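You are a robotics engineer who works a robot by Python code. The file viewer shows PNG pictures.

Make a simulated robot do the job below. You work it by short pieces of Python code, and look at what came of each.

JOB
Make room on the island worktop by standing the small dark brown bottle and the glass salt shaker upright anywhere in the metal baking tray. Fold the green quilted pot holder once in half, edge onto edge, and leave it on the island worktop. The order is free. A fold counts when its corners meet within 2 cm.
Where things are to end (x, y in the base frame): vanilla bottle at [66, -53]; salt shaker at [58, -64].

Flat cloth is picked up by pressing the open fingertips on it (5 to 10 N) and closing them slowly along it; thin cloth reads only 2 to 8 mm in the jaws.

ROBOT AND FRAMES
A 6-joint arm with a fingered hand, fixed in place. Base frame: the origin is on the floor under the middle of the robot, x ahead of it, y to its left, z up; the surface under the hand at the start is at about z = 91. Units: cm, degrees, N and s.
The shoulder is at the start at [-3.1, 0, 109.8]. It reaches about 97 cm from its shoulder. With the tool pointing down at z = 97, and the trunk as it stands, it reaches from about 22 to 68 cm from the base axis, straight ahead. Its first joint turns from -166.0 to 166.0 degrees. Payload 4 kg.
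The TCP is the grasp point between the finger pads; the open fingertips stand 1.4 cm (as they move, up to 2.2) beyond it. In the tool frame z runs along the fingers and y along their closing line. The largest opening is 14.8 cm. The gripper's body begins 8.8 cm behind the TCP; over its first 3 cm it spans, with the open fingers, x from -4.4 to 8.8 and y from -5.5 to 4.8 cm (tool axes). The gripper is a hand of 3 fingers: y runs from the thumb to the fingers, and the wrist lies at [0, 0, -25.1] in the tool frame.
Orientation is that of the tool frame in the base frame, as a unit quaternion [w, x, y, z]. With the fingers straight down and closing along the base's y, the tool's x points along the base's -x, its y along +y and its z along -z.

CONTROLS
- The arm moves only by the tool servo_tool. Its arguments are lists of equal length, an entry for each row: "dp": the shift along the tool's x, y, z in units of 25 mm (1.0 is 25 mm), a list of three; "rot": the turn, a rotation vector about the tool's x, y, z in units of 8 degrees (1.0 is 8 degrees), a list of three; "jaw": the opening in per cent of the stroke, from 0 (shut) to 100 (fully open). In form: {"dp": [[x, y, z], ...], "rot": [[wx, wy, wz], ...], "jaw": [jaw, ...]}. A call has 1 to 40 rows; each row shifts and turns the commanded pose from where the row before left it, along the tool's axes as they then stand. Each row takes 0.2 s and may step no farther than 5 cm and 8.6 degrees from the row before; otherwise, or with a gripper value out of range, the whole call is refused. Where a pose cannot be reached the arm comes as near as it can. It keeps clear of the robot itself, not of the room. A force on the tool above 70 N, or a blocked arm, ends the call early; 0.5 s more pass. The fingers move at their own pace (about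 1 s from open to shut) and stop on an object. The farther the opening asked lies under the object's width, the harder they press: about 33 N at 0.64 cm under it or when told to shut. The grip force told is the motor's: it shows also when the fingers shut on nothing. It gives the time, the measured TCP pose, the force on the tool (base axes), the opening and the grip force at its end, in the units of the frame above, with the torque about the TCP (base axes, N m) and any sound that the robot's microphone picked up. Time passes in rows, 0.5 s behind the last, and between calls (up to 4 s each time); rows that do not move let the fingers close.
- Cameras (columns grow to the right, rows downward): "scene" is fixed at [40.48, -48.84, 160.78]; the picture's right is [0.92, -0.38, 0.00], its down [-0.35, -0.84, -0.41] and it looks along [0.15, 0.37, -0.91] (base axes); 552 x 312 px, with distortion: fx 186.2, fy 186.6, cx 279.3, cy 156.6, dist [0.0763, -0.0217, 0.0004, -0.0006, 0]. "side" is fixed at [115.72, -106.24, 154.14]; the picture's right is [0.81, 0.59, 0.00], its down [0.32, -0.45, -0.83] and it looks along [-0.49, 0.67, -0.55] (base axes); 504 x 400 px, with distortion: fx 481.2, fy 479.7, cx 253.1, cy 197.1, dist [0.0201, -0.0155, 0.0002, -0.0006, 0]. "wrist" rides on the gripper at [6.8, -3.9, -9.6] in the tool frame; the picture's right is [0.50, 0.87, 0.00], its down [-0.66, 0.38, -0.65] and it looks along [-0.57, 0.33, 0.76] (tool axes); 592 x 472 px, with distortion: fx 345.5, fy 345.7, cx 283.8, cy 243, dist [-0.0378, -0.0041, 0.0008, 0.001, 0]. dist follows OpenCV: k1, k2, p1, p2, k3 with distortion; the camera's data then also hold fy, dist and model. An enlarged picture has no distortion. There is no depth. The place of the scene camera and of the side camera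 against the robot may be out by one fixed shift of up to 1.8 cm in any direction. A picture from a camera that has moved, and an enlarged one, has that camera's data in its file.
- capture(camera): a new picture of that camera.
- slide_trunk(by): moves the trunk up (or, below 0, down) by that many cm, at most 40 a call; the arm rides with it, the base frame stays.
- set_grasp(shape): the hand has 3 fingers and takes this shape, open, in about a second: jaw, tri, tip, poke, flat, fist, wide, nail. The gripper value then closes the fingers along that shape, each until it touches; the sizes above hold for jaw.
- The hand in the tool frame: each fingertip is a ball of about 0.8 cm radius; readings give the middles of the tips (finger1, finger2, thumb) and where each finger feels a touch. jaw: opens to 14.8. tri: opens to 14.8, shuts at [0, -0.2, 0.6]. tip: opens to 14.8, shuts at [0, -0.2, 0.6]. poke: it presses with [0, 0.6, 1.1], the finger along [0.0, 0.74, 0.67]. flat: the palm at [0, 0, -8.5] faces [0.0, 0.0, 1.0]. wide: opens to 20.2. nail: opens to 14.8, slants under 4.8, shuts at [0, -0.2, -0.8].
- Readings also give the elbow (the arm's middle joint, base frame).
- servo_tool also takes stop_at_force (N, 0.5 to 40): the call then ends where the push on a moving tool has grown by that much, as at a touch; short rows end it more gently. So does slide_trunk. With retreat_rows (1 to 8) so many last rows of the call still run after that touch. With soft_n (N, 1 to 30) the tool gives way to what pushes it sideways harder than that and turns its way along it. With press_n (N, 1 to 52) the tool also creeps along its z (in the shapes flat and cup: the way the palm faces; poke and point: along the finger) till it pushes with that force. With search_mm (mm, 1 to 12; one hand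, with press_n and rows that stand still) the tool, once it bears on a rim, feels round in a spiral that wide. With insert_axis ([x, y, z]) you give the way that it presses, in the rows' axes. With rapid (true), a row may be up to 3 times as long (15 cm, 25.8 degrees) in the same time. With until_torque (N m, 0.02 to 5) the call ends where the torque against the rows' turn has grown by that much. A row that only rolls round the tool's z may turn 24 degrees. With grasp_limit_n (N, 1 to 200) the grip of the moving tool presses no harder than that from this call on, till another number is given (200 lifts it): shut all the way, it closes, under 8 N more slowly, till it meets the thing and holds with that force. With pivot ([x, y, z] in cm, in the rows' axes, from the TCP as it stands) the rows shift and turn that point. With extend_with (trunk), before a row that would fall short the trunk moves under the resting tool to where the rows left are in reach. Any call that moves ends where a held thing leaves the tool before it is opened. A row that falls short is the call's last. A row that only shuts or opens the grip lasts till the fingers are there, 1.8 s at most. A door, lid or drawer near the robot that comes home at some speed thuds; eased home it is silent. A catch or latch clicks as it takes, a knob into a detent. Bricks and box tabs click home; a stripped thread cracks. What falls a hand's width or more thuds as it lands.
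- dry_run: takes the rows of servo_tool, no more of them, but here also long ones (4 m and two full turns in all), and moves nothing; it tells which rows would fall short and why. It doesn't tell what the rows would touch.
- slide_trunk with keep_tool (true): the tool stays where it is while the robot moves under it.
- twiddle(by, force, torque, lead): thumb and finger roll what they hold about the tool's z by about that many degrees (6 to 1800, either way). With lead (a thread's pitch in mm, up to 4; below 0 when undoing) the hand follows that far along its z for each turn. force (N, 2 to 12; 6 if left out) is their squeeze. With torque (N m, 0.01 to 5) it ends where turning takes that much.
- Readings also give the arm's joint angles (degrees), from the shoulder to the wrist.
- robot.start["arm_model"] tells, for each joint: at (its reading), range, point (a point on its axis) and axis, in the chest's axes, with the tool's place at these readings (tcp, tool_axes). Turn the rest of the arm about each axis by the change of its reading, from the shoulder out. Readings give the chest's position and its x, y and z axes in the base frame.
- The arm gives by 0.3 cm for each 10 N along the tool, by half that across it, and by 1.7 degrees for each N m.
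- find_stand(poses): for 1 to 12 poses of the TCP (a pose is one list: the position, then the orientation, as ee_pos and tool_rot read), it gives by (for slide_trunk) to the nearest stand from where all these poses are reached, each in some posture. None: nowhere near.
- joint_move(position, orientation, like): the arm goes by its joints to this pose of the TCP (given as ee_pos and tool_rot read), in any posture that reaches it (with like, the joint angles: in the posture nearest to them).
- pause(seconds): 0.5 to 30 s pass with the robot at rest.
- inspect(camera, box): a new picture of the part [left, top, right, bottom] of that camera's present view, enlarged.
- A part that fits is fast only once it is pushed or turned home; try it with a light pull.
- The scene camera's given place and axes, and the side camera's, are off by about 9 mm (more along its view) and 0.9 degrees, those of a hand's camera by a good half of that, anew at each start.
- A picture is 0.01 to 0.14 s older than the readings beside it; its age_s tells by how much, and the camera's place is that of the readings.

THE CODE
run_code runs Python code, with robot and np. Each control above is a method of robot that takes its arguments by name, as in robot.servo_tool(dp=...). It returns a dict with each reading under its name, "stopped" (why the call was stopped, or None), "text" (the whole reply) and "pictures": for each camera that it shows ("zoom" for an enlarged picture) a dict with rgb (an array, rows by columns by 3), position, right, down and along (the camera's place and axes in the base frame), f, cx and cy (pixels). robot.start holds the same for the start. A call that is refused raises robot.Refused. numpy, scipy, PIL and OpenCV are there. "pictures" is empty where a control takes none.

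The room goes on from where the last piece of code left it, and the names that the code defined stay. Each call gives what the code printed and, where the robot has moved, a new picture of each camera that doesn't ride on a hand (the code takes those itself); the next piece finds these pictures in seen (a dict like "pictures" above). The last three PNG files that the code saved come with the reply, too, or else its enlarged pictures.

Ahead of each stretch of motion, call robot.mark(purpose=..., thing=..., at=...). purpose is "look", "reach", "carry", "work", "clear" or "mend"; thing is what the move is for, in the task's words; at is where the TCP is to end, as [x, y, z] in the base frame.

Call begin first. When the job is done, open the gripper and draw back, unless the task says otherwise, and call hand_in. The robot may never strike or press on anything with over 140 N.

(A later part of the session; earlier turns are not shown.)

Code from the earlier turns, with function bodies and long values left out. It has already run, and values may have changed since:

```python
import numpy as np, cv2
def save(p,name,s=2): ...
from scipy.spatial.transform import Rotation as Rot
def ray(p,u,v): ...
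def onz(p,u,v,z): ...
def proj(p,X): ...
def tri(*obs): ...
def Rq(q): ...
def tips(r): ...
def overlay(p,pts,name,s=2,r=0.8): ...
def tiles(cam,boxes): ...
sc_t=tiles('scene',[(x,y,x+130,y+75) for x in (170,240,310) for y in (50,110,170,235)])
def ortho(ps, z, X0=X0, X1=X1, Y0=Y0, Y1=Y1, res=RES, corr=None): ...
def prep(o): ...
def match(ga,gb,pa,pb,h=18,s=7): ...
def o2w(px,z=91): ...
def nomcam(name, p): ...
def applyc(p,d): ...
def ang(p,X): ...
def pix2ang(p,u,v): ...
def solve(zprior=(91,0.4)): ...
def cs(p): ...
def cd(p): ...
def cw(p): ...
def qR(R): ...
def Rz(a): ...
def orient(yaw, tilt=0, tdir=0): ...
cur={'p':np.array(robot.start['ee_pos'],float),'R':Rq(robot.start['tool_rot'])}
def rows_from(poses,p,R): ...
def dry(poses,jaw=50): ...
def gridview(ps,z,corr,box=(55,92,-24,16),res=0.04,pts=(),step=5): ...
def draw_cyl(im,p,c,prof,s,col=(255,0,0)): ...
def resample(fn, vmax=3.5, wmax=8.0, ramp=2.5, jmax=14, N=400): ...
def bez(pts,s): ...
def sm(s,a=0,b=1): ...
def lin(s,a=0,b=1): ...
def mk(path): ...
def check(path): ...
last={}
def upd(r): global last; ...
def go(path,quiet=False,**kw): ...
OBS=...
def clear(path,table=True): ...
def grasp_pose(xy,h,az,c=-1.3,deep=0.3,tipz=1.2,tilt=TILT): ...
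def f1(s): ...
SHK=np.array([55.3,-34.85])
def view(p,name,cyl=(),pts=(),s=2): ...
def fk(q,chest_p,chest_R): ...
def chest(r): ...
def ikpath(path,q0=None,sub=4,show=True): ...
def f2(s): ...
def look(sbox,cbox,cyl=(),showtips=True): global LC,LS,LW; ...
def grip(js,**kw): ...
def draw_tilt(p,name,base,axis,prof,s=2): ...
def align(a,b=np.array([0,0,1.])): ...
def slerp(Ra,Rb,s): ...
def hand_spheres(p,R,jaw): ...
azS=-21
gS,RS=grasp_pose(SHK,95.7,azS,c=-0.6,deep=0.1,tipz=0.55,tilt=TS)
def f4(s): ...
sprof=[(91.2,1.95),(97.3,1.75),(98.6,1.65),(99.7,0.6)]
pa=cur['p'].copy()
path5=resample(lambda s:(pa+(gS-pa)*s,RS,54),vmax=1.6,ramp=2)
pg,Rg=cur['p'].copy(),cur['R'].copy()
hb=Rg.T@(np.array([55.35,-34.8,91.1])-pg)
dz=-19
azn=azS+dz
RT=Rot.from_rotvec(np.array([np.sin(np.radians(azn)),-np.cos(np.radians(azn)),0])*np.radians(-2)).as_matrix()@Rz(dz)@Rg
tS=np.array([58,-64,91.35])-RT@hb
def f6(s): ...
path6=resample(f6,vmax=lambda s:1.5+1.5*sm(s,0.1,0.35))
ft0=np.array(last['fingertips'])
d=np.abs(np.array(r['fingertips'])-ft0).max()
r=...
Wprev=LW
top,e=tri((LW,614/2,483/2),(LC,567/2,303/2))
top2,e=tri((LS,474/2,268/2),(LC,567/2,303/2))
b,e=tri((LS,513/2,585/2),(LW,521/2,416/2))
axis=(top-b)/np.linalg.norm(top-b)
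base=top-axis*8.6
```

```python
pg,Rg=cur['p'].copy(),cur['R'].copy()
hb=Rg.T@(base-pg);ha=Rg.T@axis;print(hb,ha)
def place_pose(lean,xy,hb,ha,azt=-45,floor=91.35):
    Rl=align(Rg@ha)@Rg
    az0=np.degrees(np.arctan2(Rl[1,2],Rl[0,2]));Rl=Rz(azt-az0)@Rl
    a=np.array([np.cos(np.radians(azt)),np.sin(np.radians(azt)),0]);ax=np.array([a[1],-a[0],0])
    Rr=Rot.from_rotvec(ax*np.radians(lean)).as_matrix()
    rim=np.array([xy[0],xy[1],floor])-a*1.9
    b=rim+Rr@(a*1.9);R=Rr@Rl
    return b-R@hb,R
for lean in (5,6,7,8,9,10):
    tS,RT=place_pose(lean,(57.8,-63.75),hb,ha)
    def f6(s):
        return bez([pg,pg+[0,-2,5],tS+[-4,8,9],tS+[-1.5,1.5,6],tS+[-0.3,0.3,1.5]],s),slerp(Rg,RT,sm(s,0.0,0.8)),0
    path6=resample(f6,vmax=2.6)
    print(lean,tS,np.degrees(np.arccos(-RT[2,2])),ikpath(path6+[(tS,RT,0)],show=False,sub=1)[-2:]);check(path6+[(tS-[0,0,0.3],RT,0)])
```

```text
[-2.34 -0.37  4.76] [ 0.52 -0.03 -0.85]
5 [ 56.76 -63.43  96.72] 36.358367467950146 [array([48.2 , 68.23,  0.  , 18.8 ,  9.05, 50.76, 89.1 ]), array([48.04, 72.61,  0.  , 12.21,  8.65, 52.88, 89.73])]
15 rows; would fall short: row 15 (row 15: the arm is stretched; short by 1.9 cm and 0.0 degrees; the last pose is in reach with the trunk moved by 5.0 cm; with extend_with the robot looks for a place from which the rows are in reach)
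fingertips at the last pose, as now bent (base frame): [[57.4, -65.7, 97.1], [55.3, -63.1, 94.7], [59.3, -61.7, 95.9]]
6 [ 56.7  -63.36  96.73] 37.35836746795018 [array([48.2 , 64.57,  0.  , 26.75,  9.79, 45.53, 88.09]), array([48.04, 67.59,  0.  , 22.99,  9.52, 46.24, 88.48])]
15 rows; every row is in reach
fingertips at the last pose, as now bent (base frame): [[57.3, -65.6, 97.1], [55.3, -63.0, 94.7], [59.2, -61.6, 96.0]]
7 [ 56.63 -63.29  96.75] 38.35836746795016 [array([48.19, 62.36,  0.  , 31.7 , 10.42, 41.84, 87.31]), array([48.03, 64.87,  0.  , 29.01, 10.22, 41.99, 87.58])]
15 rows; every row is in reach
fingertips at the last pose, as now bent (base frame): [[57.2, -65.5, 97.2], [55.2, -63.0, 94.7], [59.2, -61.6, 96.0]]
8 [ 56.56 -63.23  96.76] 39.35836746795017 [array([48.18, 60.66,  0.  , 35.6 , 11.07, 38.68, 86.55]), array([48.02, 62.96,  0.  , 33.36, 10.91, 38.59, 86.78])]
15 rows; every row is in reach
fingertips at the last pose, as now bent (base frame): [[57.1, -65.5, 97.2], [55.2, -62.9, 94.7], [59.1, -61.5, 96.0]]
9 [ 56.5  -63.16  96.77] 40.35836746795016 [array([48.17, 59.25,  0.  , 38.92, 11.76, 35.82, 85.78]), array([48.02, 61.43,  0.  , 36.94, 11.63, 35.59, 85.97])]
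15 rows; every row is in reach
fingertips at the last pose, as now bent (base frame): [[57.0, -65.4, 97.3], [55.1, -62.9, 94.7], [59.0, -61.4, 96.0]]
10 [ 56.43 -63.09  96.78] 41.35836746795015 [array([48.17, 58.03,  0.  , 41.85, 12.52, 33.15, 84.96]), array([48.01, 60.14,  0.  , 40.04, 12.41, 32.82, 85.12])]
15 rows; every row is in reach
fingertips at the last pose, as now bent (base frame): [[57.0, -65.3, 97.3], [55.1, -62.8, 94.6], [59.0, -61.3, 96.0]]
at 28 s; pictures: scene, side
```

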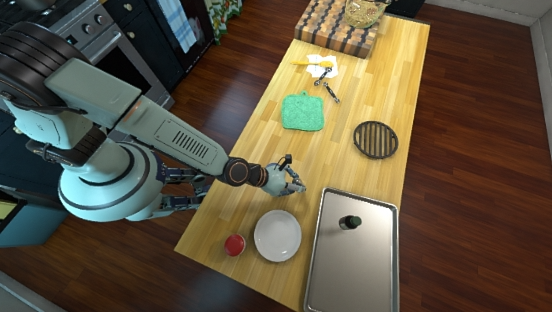

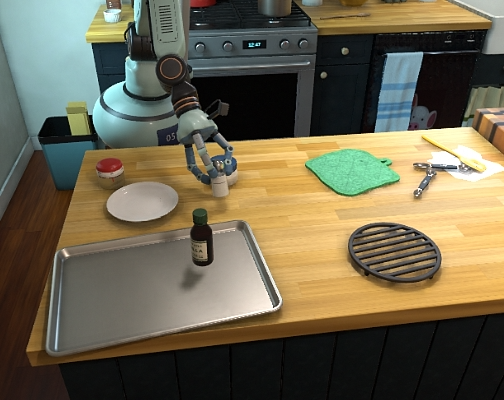

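```python
tS,RT=place_pose(6.5,(57.8,-63.75),hb,ha)
path6=resample(f6,vmax=2.6)
print([(p+R@hb).round(1).tolist() for p,R,j in path6]);clear([(p,R,25) for p,R,j in path6])
robot.mark(purpose='carry',thing='glass salt shaker',at=tS.round(1).tolist())
r=go(path6)
look([80,200,200,295],[275,225,385,300],[],False)
b=cur['p']+cur['R']@hb;ax_=cur['R']@ha;print(b,ax_)
draw_tilt(LS,'b.png',b,ax_,sprof);draw_tilt(LW,'a.png',b,ax_,sprof);draw_tilt(LC,'c.png',b,ax_,sprof)
```

```text
[[56.7, -36.6, 94.6], [56.6, -37.9, 95.8], [56.3, -40.2, 96.9], [56.1, -42.7, 97.6], [55.9, -45.2, 98.1], [55.7, -47.8, 98.4], [55.6, -50.3, 98.5], [55.6, -52.9, 98.5], [55.6, -55.4, 98.2], [55.8, -57.9, 97.6], [56.2, -60.3, 96.7], [56.8, -62.3, 95.2], [57.3, -63.2, 93.8], [57.5, -63.4, 93.1]]
{'bottle': (6.2, 13), 'cap': (6.4, 13), 'shaker': (-0.5, 0), 'jar': (4.5, 0), 'plate': (5.3, 0), 'dome': (-0.7, 0), 'table': (4.2, 13)}
time_s: 31.2
ee_pos: [56.55, -63.08, 98.09]
tool_rot: [0.111, 0.865, -0.387, 0.301]
ft_force: [-0.7, 0.5, -1.0]
torque: [0.04, 0.04, 0.01]
finger_gap: 3.89
grasp_force: 5.8
shape: jaw
fingertips: [[2.21, 1.2, 0.46], [-1.89, 1.14, 0.51], [0.01, -2.78, 0.54]]
touch: [[1.76, 0.77, 0.48], [-1.47, 0.58, 0.9], [0.05, -2.29, 0.55]]
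joint angles: [48.2, 65.8, 0.0, 24.3, 10.0, 46.7, 88.2]
elbow: [22.37, -26.62, 117.79]
joints allow a turn about the tool's z of: [80.0, -260.0]
trunk travel left (down, up): [-25.0, 6.7]
chest position: [-5.88, -0.08, 110.36]
chest axes: [[0.988, 0.0, -0.1542], [0.0, 1.0, 0.0003], [0.1542, -0.0003, 0.988]]
err [ 0.19 -0.05 -0.15] 0.61 stopped None
[ 57.67 -63.44  92.91] [-0.08  0.07  0.99]
at 31 s; pictures: scene, side, b.png, a.png, c.png
```

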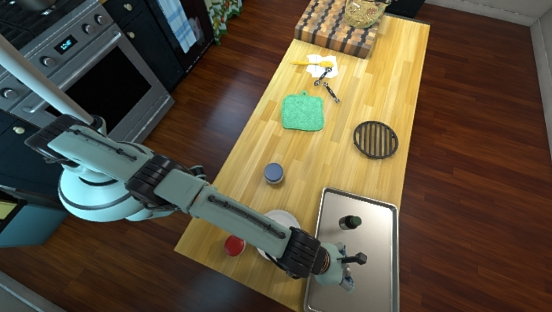

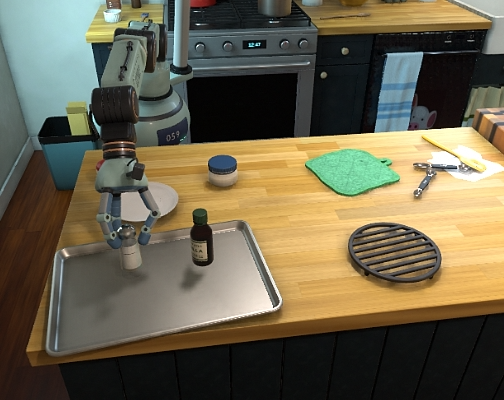

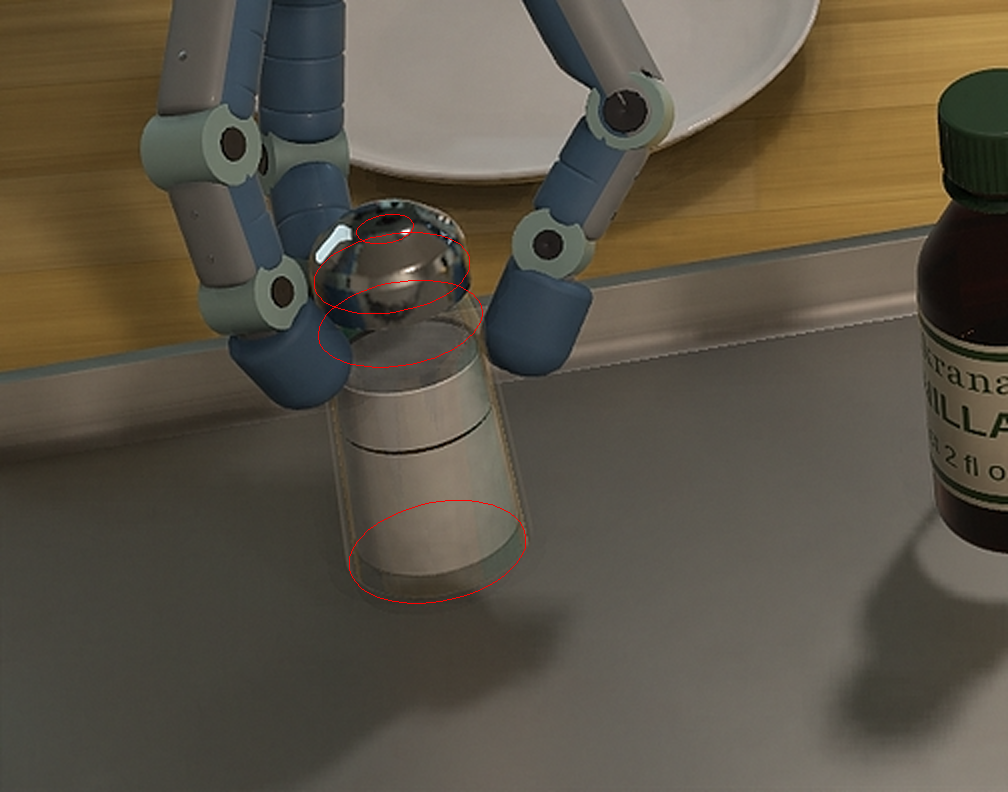

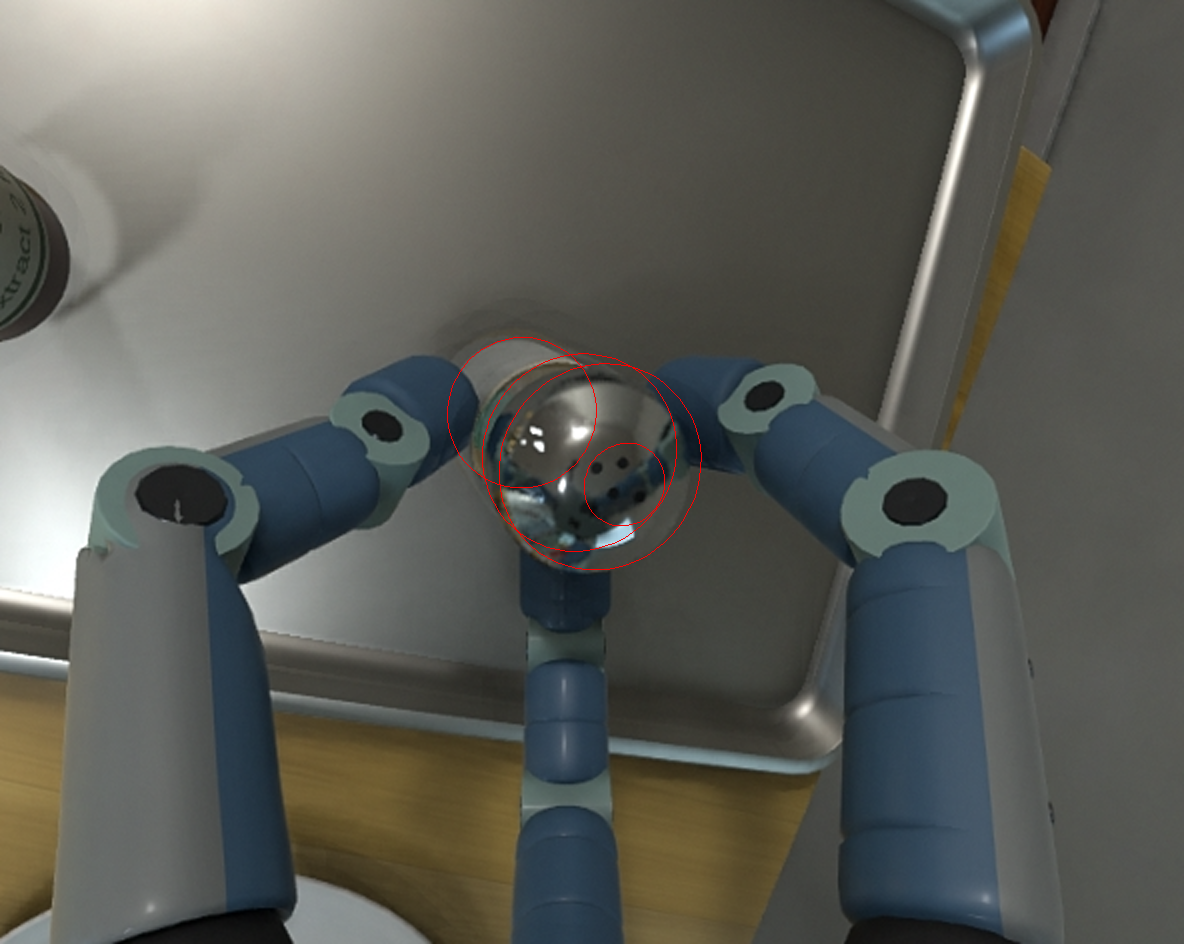

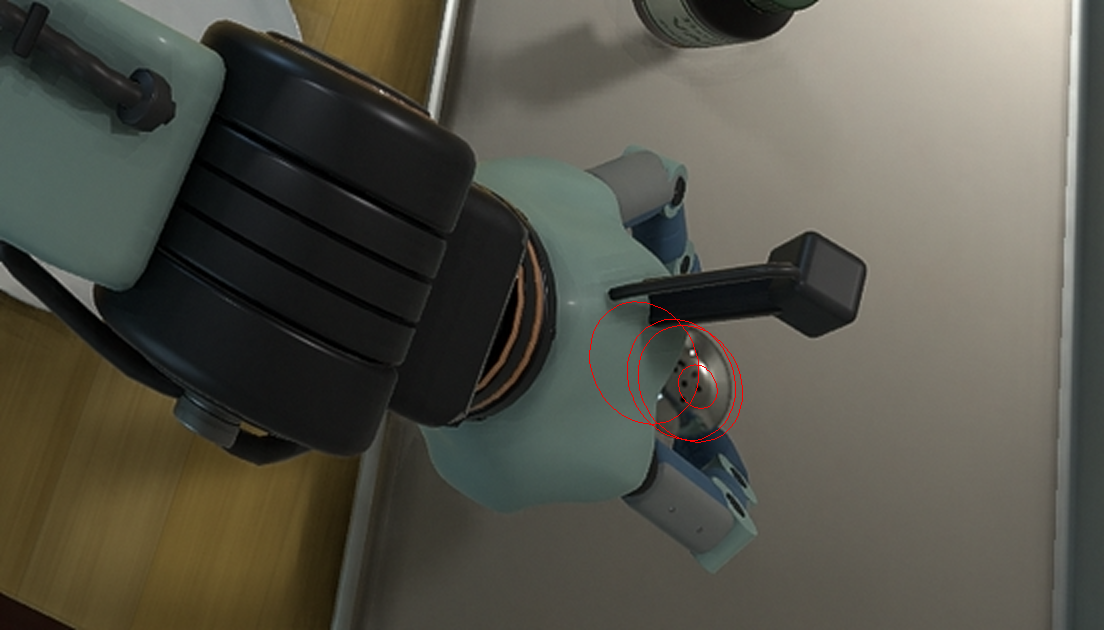

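```python
pa,Ra=cur['p'].copy(),cur['R'].copy()
tS=pa+[0.0,-0.05,-1.9]
path=[(pa+(tS-pa)*s,Ra,0) for s in np.linspace(0,1,9)[1:]]
check(path)
r=go(path,stop_at_force=2.5)
if r['stopped'] and 'force' in r['stopped']:
    robot.mark(purpose='clear',thing='glass salt shaker',at=(cur['p']-Ra[:,2]*10).round(1).tolist())
    r=grip([27,30,33,37,42,58])
look([80,200,200,295],[275,225,385,300],[(np.array([57.8,-63.75]),[(z+0.25,r_) for z,r_ in sprof])],False)
```

```text
8 rows; every row is in reach
fingertips at the last pose, as now bent (base frame): [[57.0, -65.4, 97.1], [55.0, -62.9, 94.6], [58.8, -61.4, 95.9]]
time_s: 33.1
ee_pos: [56.51, -62.99, 96.93]
tool_rot: [0.111, 0.865, -0.385, 0.302]
ft_force: [0.0, 0.7, -0.1]
torque: [0.0, -0.04, 0.0]
finger_gap: 3.95
grasp_force: 5.9
shape: jaw
fingertips: [[2.21, 1.2, 0.46], [-1.89, 1.14, 0.51], [0.01, -2.78, 0.54]]
touch: [[1.73, 0.81, 0.39], [-1.42, 0.59, 0.88], [0.16, -2.16, 0.57]]
joint angles: [48.0, 65.9, 0.0, 26.0, 10.3, 44.9, 87.8]
elbow: [22.37, -26.62, 117.79]
joints allow a turn about the tool's z of: [80.0, -260.0]
trunk travel left (down, up): [-25.0, 6.7]
chest position: [-5.9, -0.04, 110.35]
chest axes: [[0.9881, 0.0, -0.154], [0.0, 1.0, -0.0001], [0.154, 0.0001, 0.9881]]
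stopped in row 7: the force on the tool changed by as much as was asked; the commanded pose now lies on the row's line, as far along as the tool got
err [-0.04  0.14  0.74] 0.25 stopped stopped in row 7: the force on the tool changed by as much as was asked; the commanded pose now lies on the row's line, as far along as the tool got
time_s: 35.8
ee_pos: [56.51, -63.01, 96.95]
tool_rot: [0.111, 0.865, -0.385, 0.302]
ft_force: [0.1, -0.8, -1.2]
mean force: [0.15, -0.03, -0.19]
torque: [0.02, 0.0, -0.02]
finger_gap: 8.47
grasp_force: 0.0
shape: jaw
fingertips: [[4.37, 2.53, 0.56], [-4.42, 2.51, 0.66], [0.06, -5.14, 0.58]]
joint angles: [48.0, 65.8, 0.0, 26.0, 10.2, 44.8, 87.8]
elbow: [22.37, -26.62, 117.79]
joints allow a turn about the tool's z of: [80.0, -260.0]
trunk travel left (down, up): [-25.0, 6.7]
chest position: [-5.9, -0.05, 110.36]
chest axes: [[0.9881, 0.0, -0.154], [0.0, 1.0, 0.0], [0.154, 0.0, 0.9881]]
at 36 s; pictures: scene, side, a.png, b.png, c.png
```

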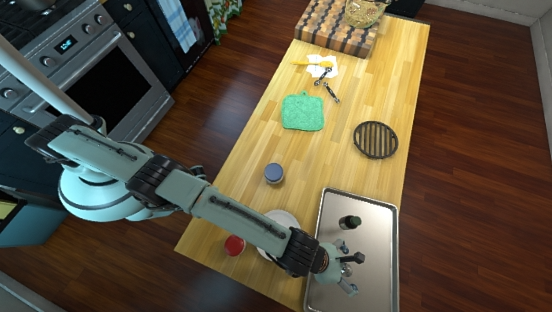

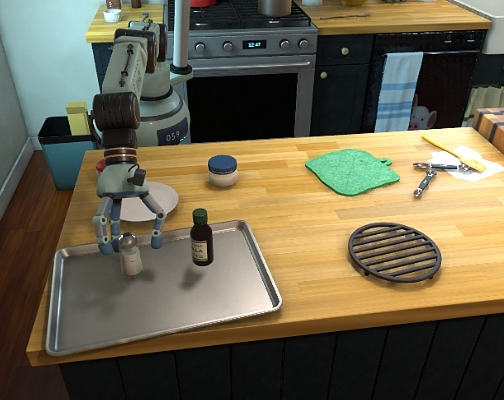

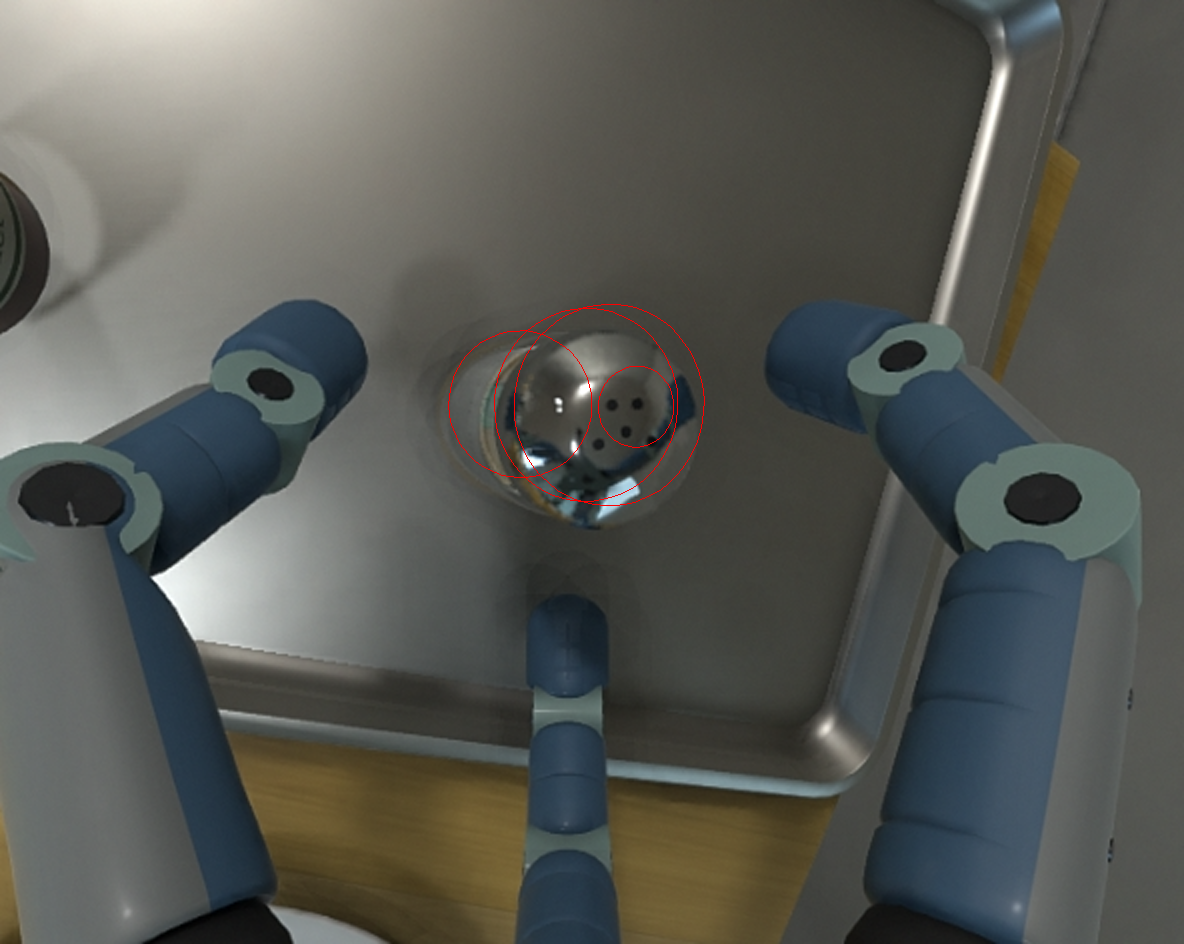

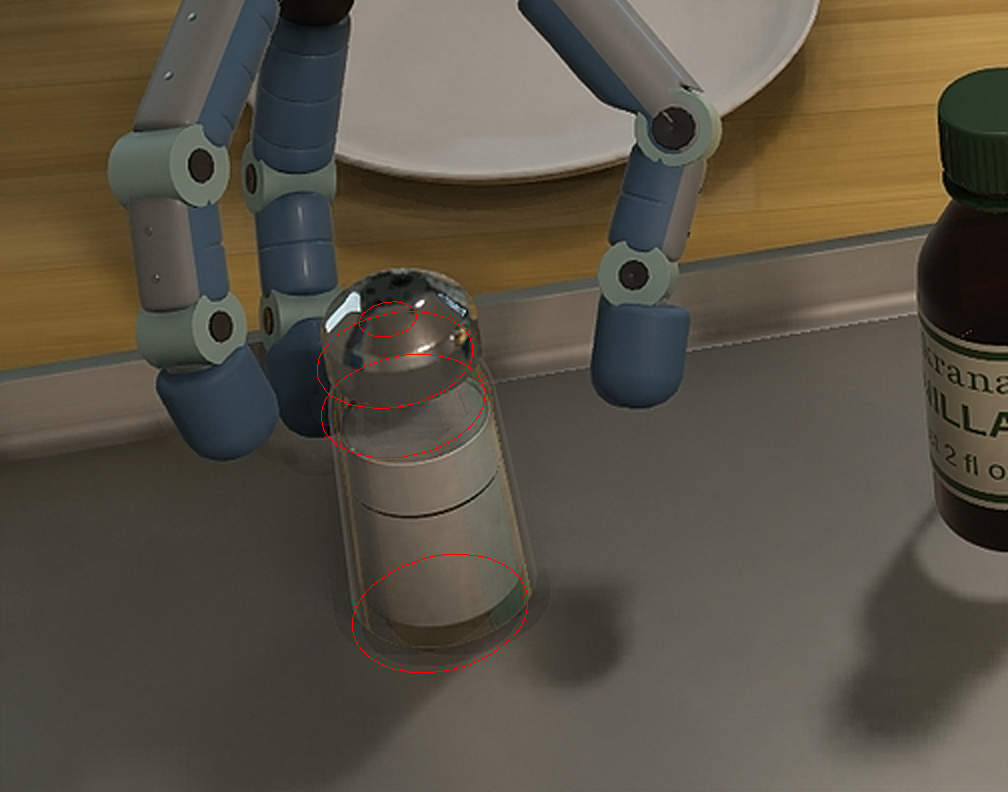

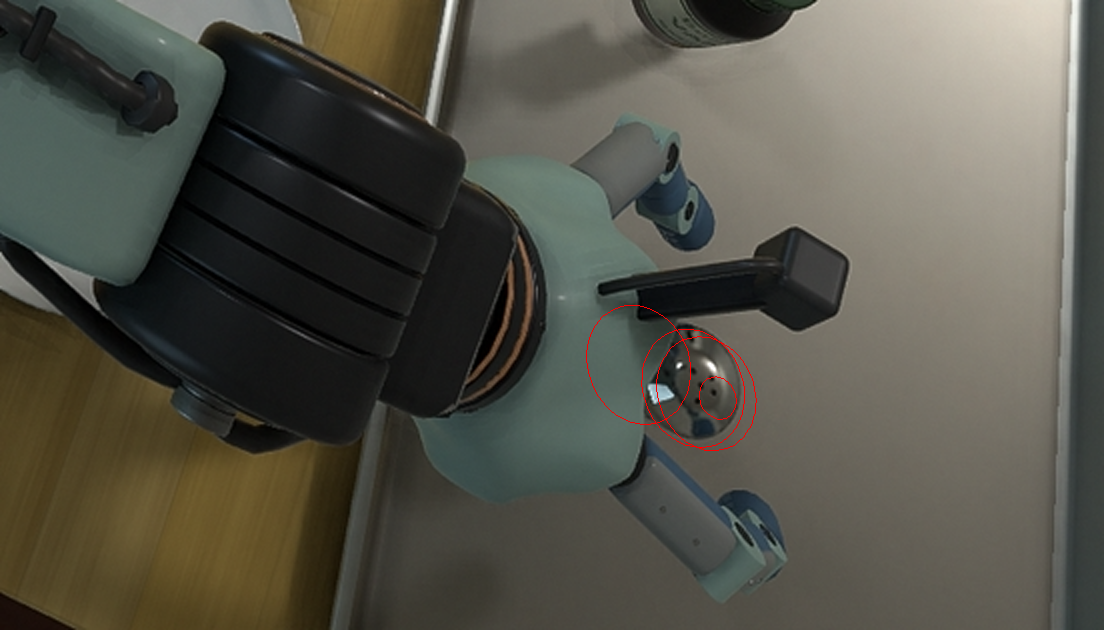

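```python
o=ortho(sc_t,91.1,25,75,-25,25,0.05,cs).astype(float)
pts=[]
for y in np.arange(-12,20,2.):
    c=int(round((25-y)/0.05));col=o[:,c,1]
    xs=75-np.arange(len(col))*0.05;m=(abs(xs-(47.8+y))<2.5)
    g=-np.gradient(cv2.GaussianBlur(col[:,None],(0,0),1.5)[:,0]);i=np.argmax(np.where(m,g,-1e9));pts.append((xs[i],y))
pts=np.array(pts);k=np.polyfit(pts[:,1],pts[:,0],1);print(k,(pts[:,0]-np.polyval(k,pts[:,1])))
AZN=-np.degrees(np.arctan(k[0]));print('inward normal azimuth',AZN)
def uvec(a): return np.array([np.cos(np.radians(a)),np.sin(np.radians(a)),0])
n=uvec(AZN);t=uvec(AZN+90)
E=np.array([np.polyval(k,-1.5),-1.5,91.1]);print(E)
AZU=-24.5;u=uvec(AZU);NE=np.array([64.8,-0.9,91.1])
JD=58;rD=14.8*JD/200+0.8
def Rfold(az,tilt): return orient(az-90,tilt,az)
pD=NE+u*(4.5-0.5*rD)+[0,0,3.0];RD=Rfold(AZU,0)
SH2=np.array([57.5,-63.2]);OBS['shaker']=(SH2,1.9,98.9);OBS['dome']=(SH2,1.0,100)
pa,Ra=cur['p'].copy(),cur['R'].copy()
def f7(s): return bez([pa,pa-Ra[:,2]*16,pa-Ra[:,2]*20+[0,8,4],np.array([56,-18,108]),pD+[-1,-2,9],pD],s),slerp(Ra,RD,sm(s,0.15,0.92)),JD
path7=resample(f7,vmax=lambda s:2.2+2.3*sm(s,0.03,0.2)-2.3*sm(s,0.85,1),wmax=8.4)
clear([f7(s) for s in np.linspace(0,1,100)]);check(path7);qs=ikpath(path7)
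OV=3.0
pE=E+n*(-OV+4.5-0.5*rD)+[0,0,2.2]
pD2=pD-[0,0,0.8]
def f8(s): return pD2+(pE-pD2)*s,Rfold(AZU+(AZN-AZU)*s,0),JD
path8=resample(f8,vmax=2.2,ramp=3)
print('drag');qs=ikpath(path8,qs[-1])
def sh(s,h): return E+n*s+[0,0,h]
def pinchpose(s,h,tilt,r=1.3):
    R=Rfold(AZN,tilt);return sh(s,h)-R@np.array([0,-0.25*r,0.55]),R
print('pinch/fold')
pl=[pinchpose(-1.4,0.5,tt)+(20,) for tt in (20,40,55)]
for a,tt in [(20,35),(45,8),(70,-15),(90,-25),(120,-28),(145,-28),(163,-28)]:
    pl.append(pinchpose(6.15-7.5*np.cos(np.radians(a)),0.5+7.5*np.sin(np.radians(a)),tt)+(0,))
_=ikpath(pl,qs[-1])
check([path7[len(path7)//2],path7[-1],path8[-1]]+pl)
```

```text
[ 1.01 48.19] [-0.02  0.01 -0.01  0.02 -0.   -0.02  0.01 -0.01  0.02  0.    0.03  0.01
 -0.01 -0.03  0.   -0.02]
inward normal azimuth -45.27879407798496
[46.67 -1.5  91.1 ]
{'bottle': (4.3, 0), 'cap': (4.8, 0), 'shaker': (1.4, 1), 'jar': (8.7, 62), 'plate': (6.6, 3), 'dome': (1.8, 3), 'table': (1.4, 99)}
24 rows; every row is in reach
fingertips at the last pose, as now bent (base frame): [[70.8, 1.1, 93.4], [67.2, -6.8, 93.4], [62.1, 0.4, 93.4]]
[ 56.2 -62.7  97.5] [48. 63. 32. 11. 42. 87.] 0.0
[ 55.6 -62.1  98.6] [48. 59. 38. 12. 40. 86.] 0.0
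[ 54.7 -61.  100.3] [48. 54. 45. 13. 38. 85.] 0.0
[ 53.8 -59.6 102.2] [48. 49. 52. 13. 36. 84.] 0.0
[ 52.8 -57.5 104.3] [48. 43. 59. 13. 35. 84.] 0.0
[ 51.9 -54.4 106.7] [47. 37. 67. 13. 33. 84.] 0.0
[ 51.5 -50.4 108.5] [46. 31. 73. 14. 34. 79.] 0.0
[ 51.6 -46.3 109.5] [44. 27. 78. 15. 36. 72.] 0.0
[ 51.9 -42.7 110. ] [42. 24. 80. 16. 38. 66.] 0.0
[ 52.5 -39.3 110.1] [39. 23. 81. 16. 40. 60.] 0.0
[ 53.1 -36.1 110. ] [37. 22. 82. 15. 43. 55.] 0.0
[ 53.9 -33.  109.7] [34. 22. 81. 14. 46. 50.] 0.0
[ 54.7 -29.9 109.2] [31. 22. 80. 13. 49. 46.] 0.0
[ 55.7 -26.8 108.6] [28. 23. 79. 12. 52. 42.] 0.0
[ 56.7 -23.7 107.9] [25. 24. 77. 10. 55. 39.] 0.0
[ 57.8 -20.7 107. ] [22. 26. 74.  8. 58. 35.] 0.0
[ 58.9 -17.6 106. ] [18. 29. 71.  7. 62. 32.] 0.0
[ 60.3 -14.4 104.8] [15. 32. 66.  5. 66. 28.] 0.0
[ 61.7 -11.  103.3] [11. 36. 60.  3. 70. 25.] 0.0
[ 63.4  -7.6 101.3] [ 7. 42. 53.  2. 75. 22.] 0.0
[65.  -4.4 98.8] [ 4. 48. 45.  1. 78. 21.] 0.0
[66.1 -2.5 96.2] [ 2. 52. 41.  0. 78. 22.] 0.0
[66.5 -1.9 94.7] [ 2. 53. 41.  0. 77. 23.] 0.0
[66.6 -1.7 94.1] [ 1. 54. 41.  0. 76. 23.] 0.0
drag
[66.  -1.7 93.3] [ 1. 53. 45.  0. 74. 24.] 0.0
[64.7 -1.6 93.3] [ 1. 49. 51.  0. 70. 25.] 0.0
[62.7 -1.5 93.3] [ 1. 45. 60.  0. 66. 27.] 0.0
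[60.6 -1.4 93.3] [ 1. 41. 68.  0. 62. 29.] 0.0
[58.4 -1.3 93.3] [ 1. 38. 75.  0. 59. 31.] 0.0
[56.3 -1.2 93.3] [ 1. 34. 81.  0. 56. 34.] 0.0
[54.1 -1.1 93.3] [ 1. 31. 87.  0. 53. 36.] 0.0
[52.  -1.  93.3] [ 1. 29. 92.  0. 51. 38.] 0.0
[49.8 -0.9 93.3] [ 1. 26. 97.  0. 48. 40.] 0.0
[47.8 -0.8 93.3] [  1.  23. 102.   0.  46.  42.] 0.0
[46.5 -0.8 93.3] [  1.  22. 104.   0.  45.  44.] 0.0
[45.9 -0.8 93.3] [  1.  21. 106.   0.  44.  44.] 0.0
pinch/fold
[45.8 -0.6 92.2] [ -8.  17. 118. -38.  28.  86.] 0.0
[45.6 -0.4 92.2] [-17.  19. 127. -87.  37. 140.] 0.0
[45.5 -0.3 92.2] [ -23.   26.  131. -101.   54.  161.] 0.0
[46.  -0.8 94.8] [-14.  15. 125. -72.  33. 122.] 0.0
[47.4 -2.3 97.5] [ -0.  16. 106.  -8.  44.  51.] 0.0
[49.5 -4.4 99.1] [ 9. 29. 82. 11. 73. 32.] 0.0
[51.4 -6.2 99.5] [13. 39. 66. 15. 88. 29.] 0.0
[54.  -8.9 98.4] [15. 48. 51. 16. 97. 28.] 0.0
[ 55.7 -10.6  96.2] [ 16.  55.  41.  16. 100.  28.] 0.0
[ 56.4 -11.4  94.1] [ 17.  59.  37.  16. 101.  28.] 0.0
13 rows; every row is in reach
fingertips at the last pose, as now bent (base frame): [[61.0, -9.7, 92.4], [54.8, -15.8, 92.4], [53.2, -8.0, 96.0]]
at 36 s; pictures: scene, side
```

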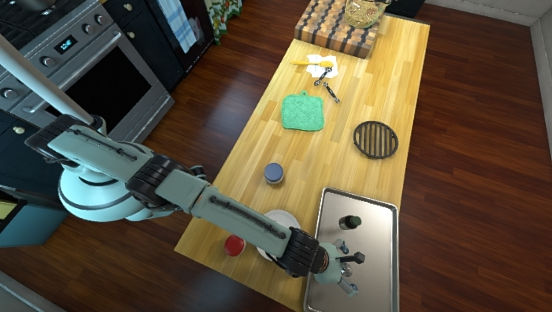

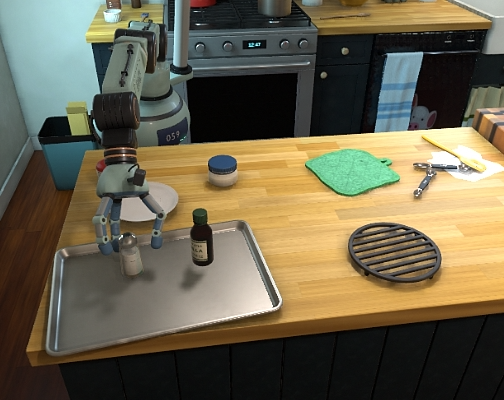

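```python
robot.mark(purpose='reach',thing='green quilted pot holder',at=(pD-[0,0,0.8]).round(1).tolist())
r=go(path7)
look([280,110,430,225],[250,70,360,150])
print(tips(r))
```

```text
time_s: 41.1
ee_pos: [66.75, -1.78, 94.1]
tool_rot: [0.001, 0.842, 0.54, 0.0]
ft_force: [0.4, 1.2, 0.2]
torque: [-0.02, -0.02, -0.01]
finger_gap: 8.53
grasp_force: 0.0
shape: jaw
fingertips: [[4.37, 2.57, 0.64], [-4.42, 2.51, 0.66], [0.06, -5.14, 0.58]]
joint angles: [1.4, 55.0, 0.0, 38.7, 0.1, 77.4, 23.2]
elbow: [32.12, -0.82, 122.71]
joints allow a turn about the tool's z of: [150.0, -190.0]
trunk travel left (down, up): [-25.0, 6.7]
chest position: [-5.9, -0.05, 110.36]
chest axes: [[0.9881, 0.0, -0.154], [0.0, 1.0, 0.0], [0.154, 0.0, 0.9881]]
err [ 0.17 -0.07  0.  ] 0.19 stopped None
[[70.91  1.12 93.46]
 [67.19 -6.85 93.45]
 [62.1   0.42 93.51]]
at 41 s; pictures: scene, side, a.png, b.png, c.png
```

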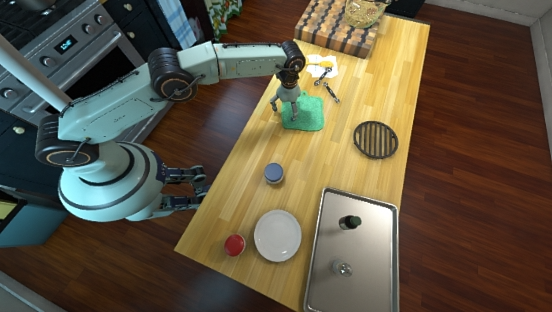

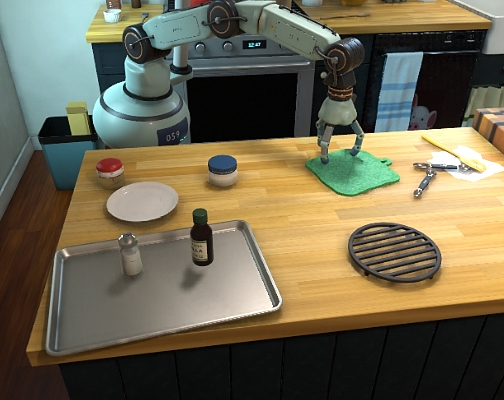

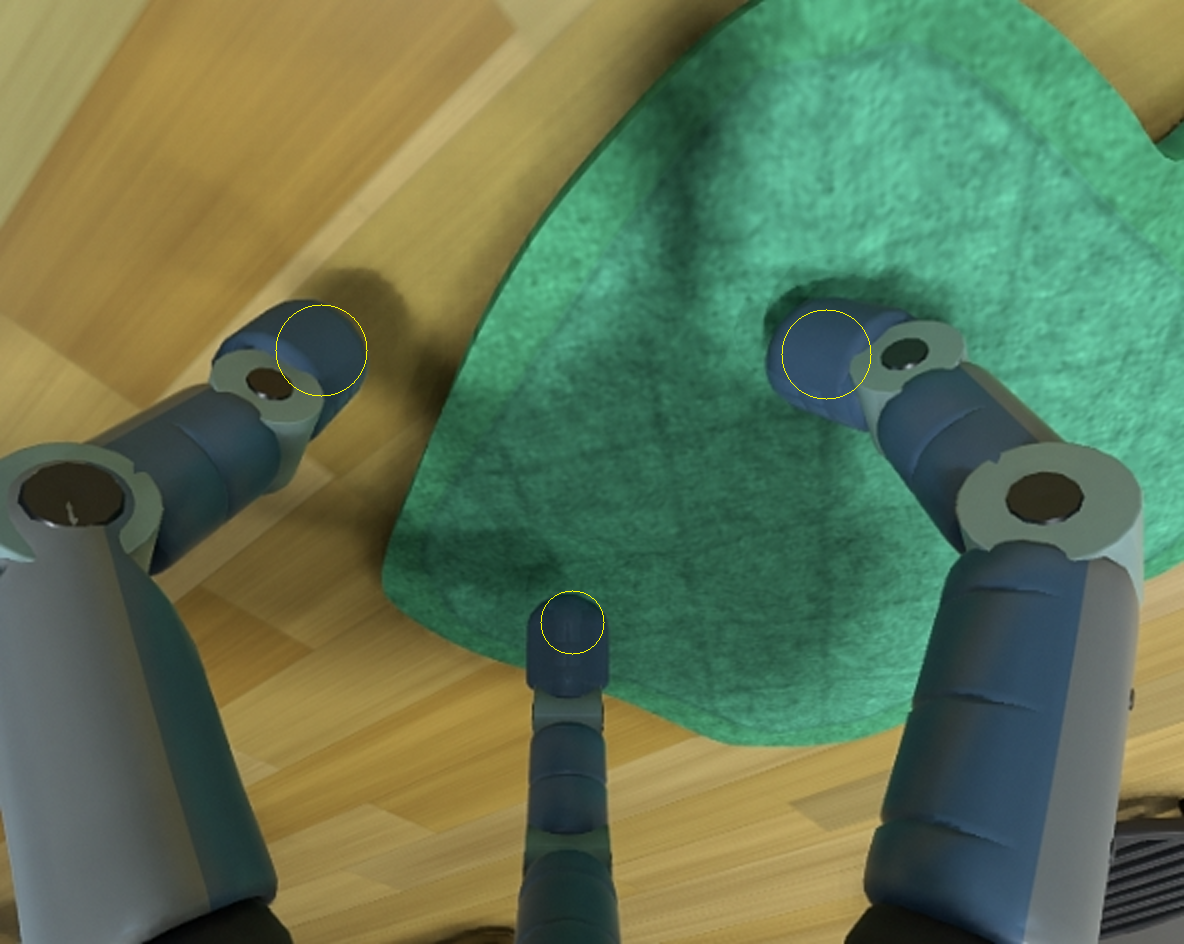

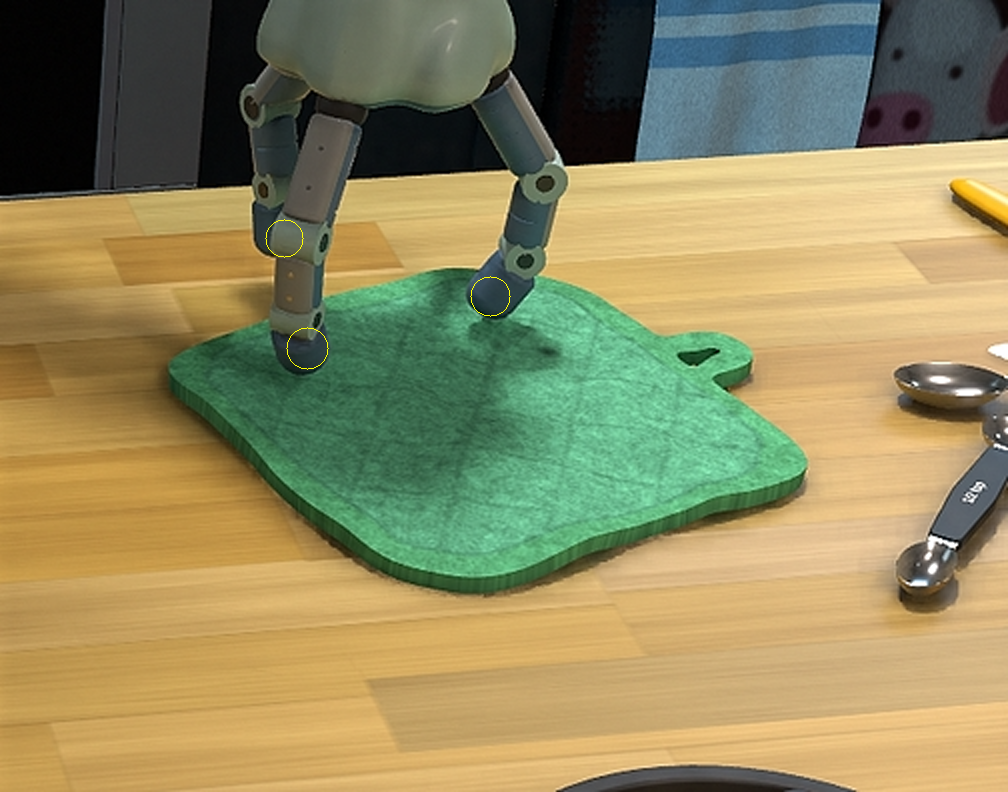

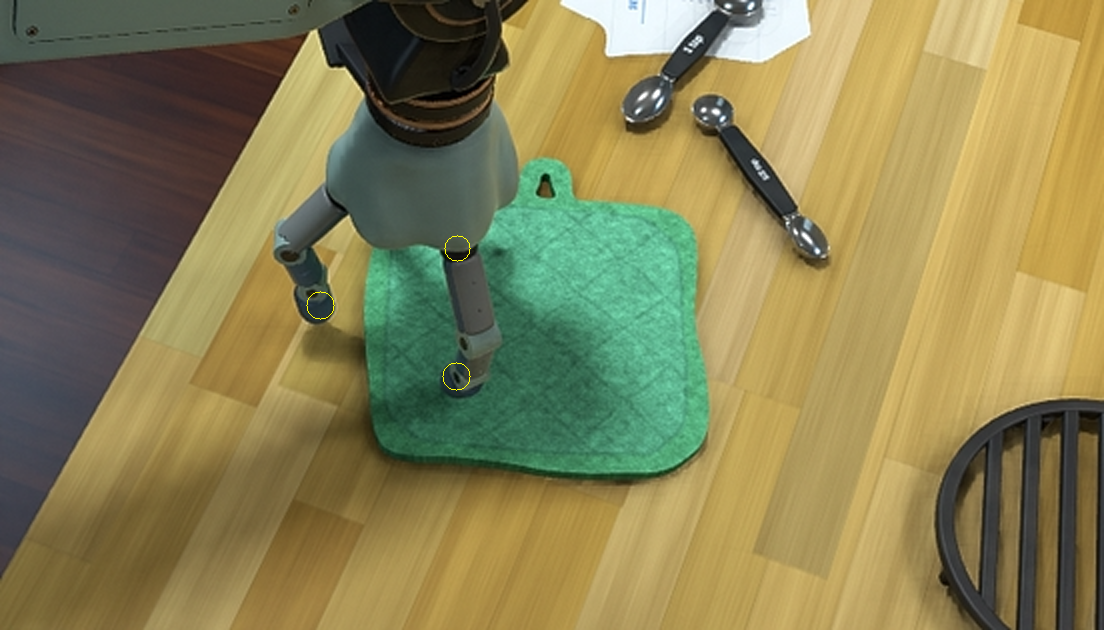

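```python
pa,Ra=cur['p'].copy(),cur['R'].copy()
path=[(pa+[0,0,-d],Ra,JD) for d in np.arange(0.3,1.55,0.2)]
r=go(path,stop_at_force=3)
print(tips(r))
look([280,110,430,225],[250,70,360,150])
```

```text
time_s: 43.0
ee_pos: [66.72, -1.57, 93.07]
tool_rot: [0.003, 0.841, 0.541, 0.002]
ft_force: [0.8, 0.4, 1.6]
torque: [0.04, -0.04, 0.01]
finger_gap: 8.6
grasp_force: 0.1
shape: jaw
fingertips: [[4.37, 2.57, 0.64], [-4.42, 2.51, 0.66], [0.06, -5.14, 0.58]]
joint angles: [1.5, 55.2, 0.0, 40.0, 0.1, 75.8, 23.1]
elbow: [32.35, -0.69, 122.79]
joints allow a turn about the tool's z of: [150.0, -190.0]
trunk travel left (down, up): [-25.0, 6.7]
chest position: [-5.93, -0.04, 110.35]
chest axes: [[0.9881, 0.0, -0.1537], [0.0, 1.0, -0.0001], [0.1537, 0.0001, 0.9881]]
stopped in row 7: the force on the tool changed by as much as was asked; the commanded pose now lies on the row's line, as far along as the tool got
err [-0.03  0.21  0.47] 0.36 stopped stopped in row 7: the force on the tool changed by as much as was asked; the commanded pose now lies on the row's line, as far along as the tool got
[[70.87  1.34 92.45]
 [67.18 -6.63 92.43]
 [62.07  0.61 92.45]]
at 43 s; pictures: scene, side, a.png, b.png, c.png
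```

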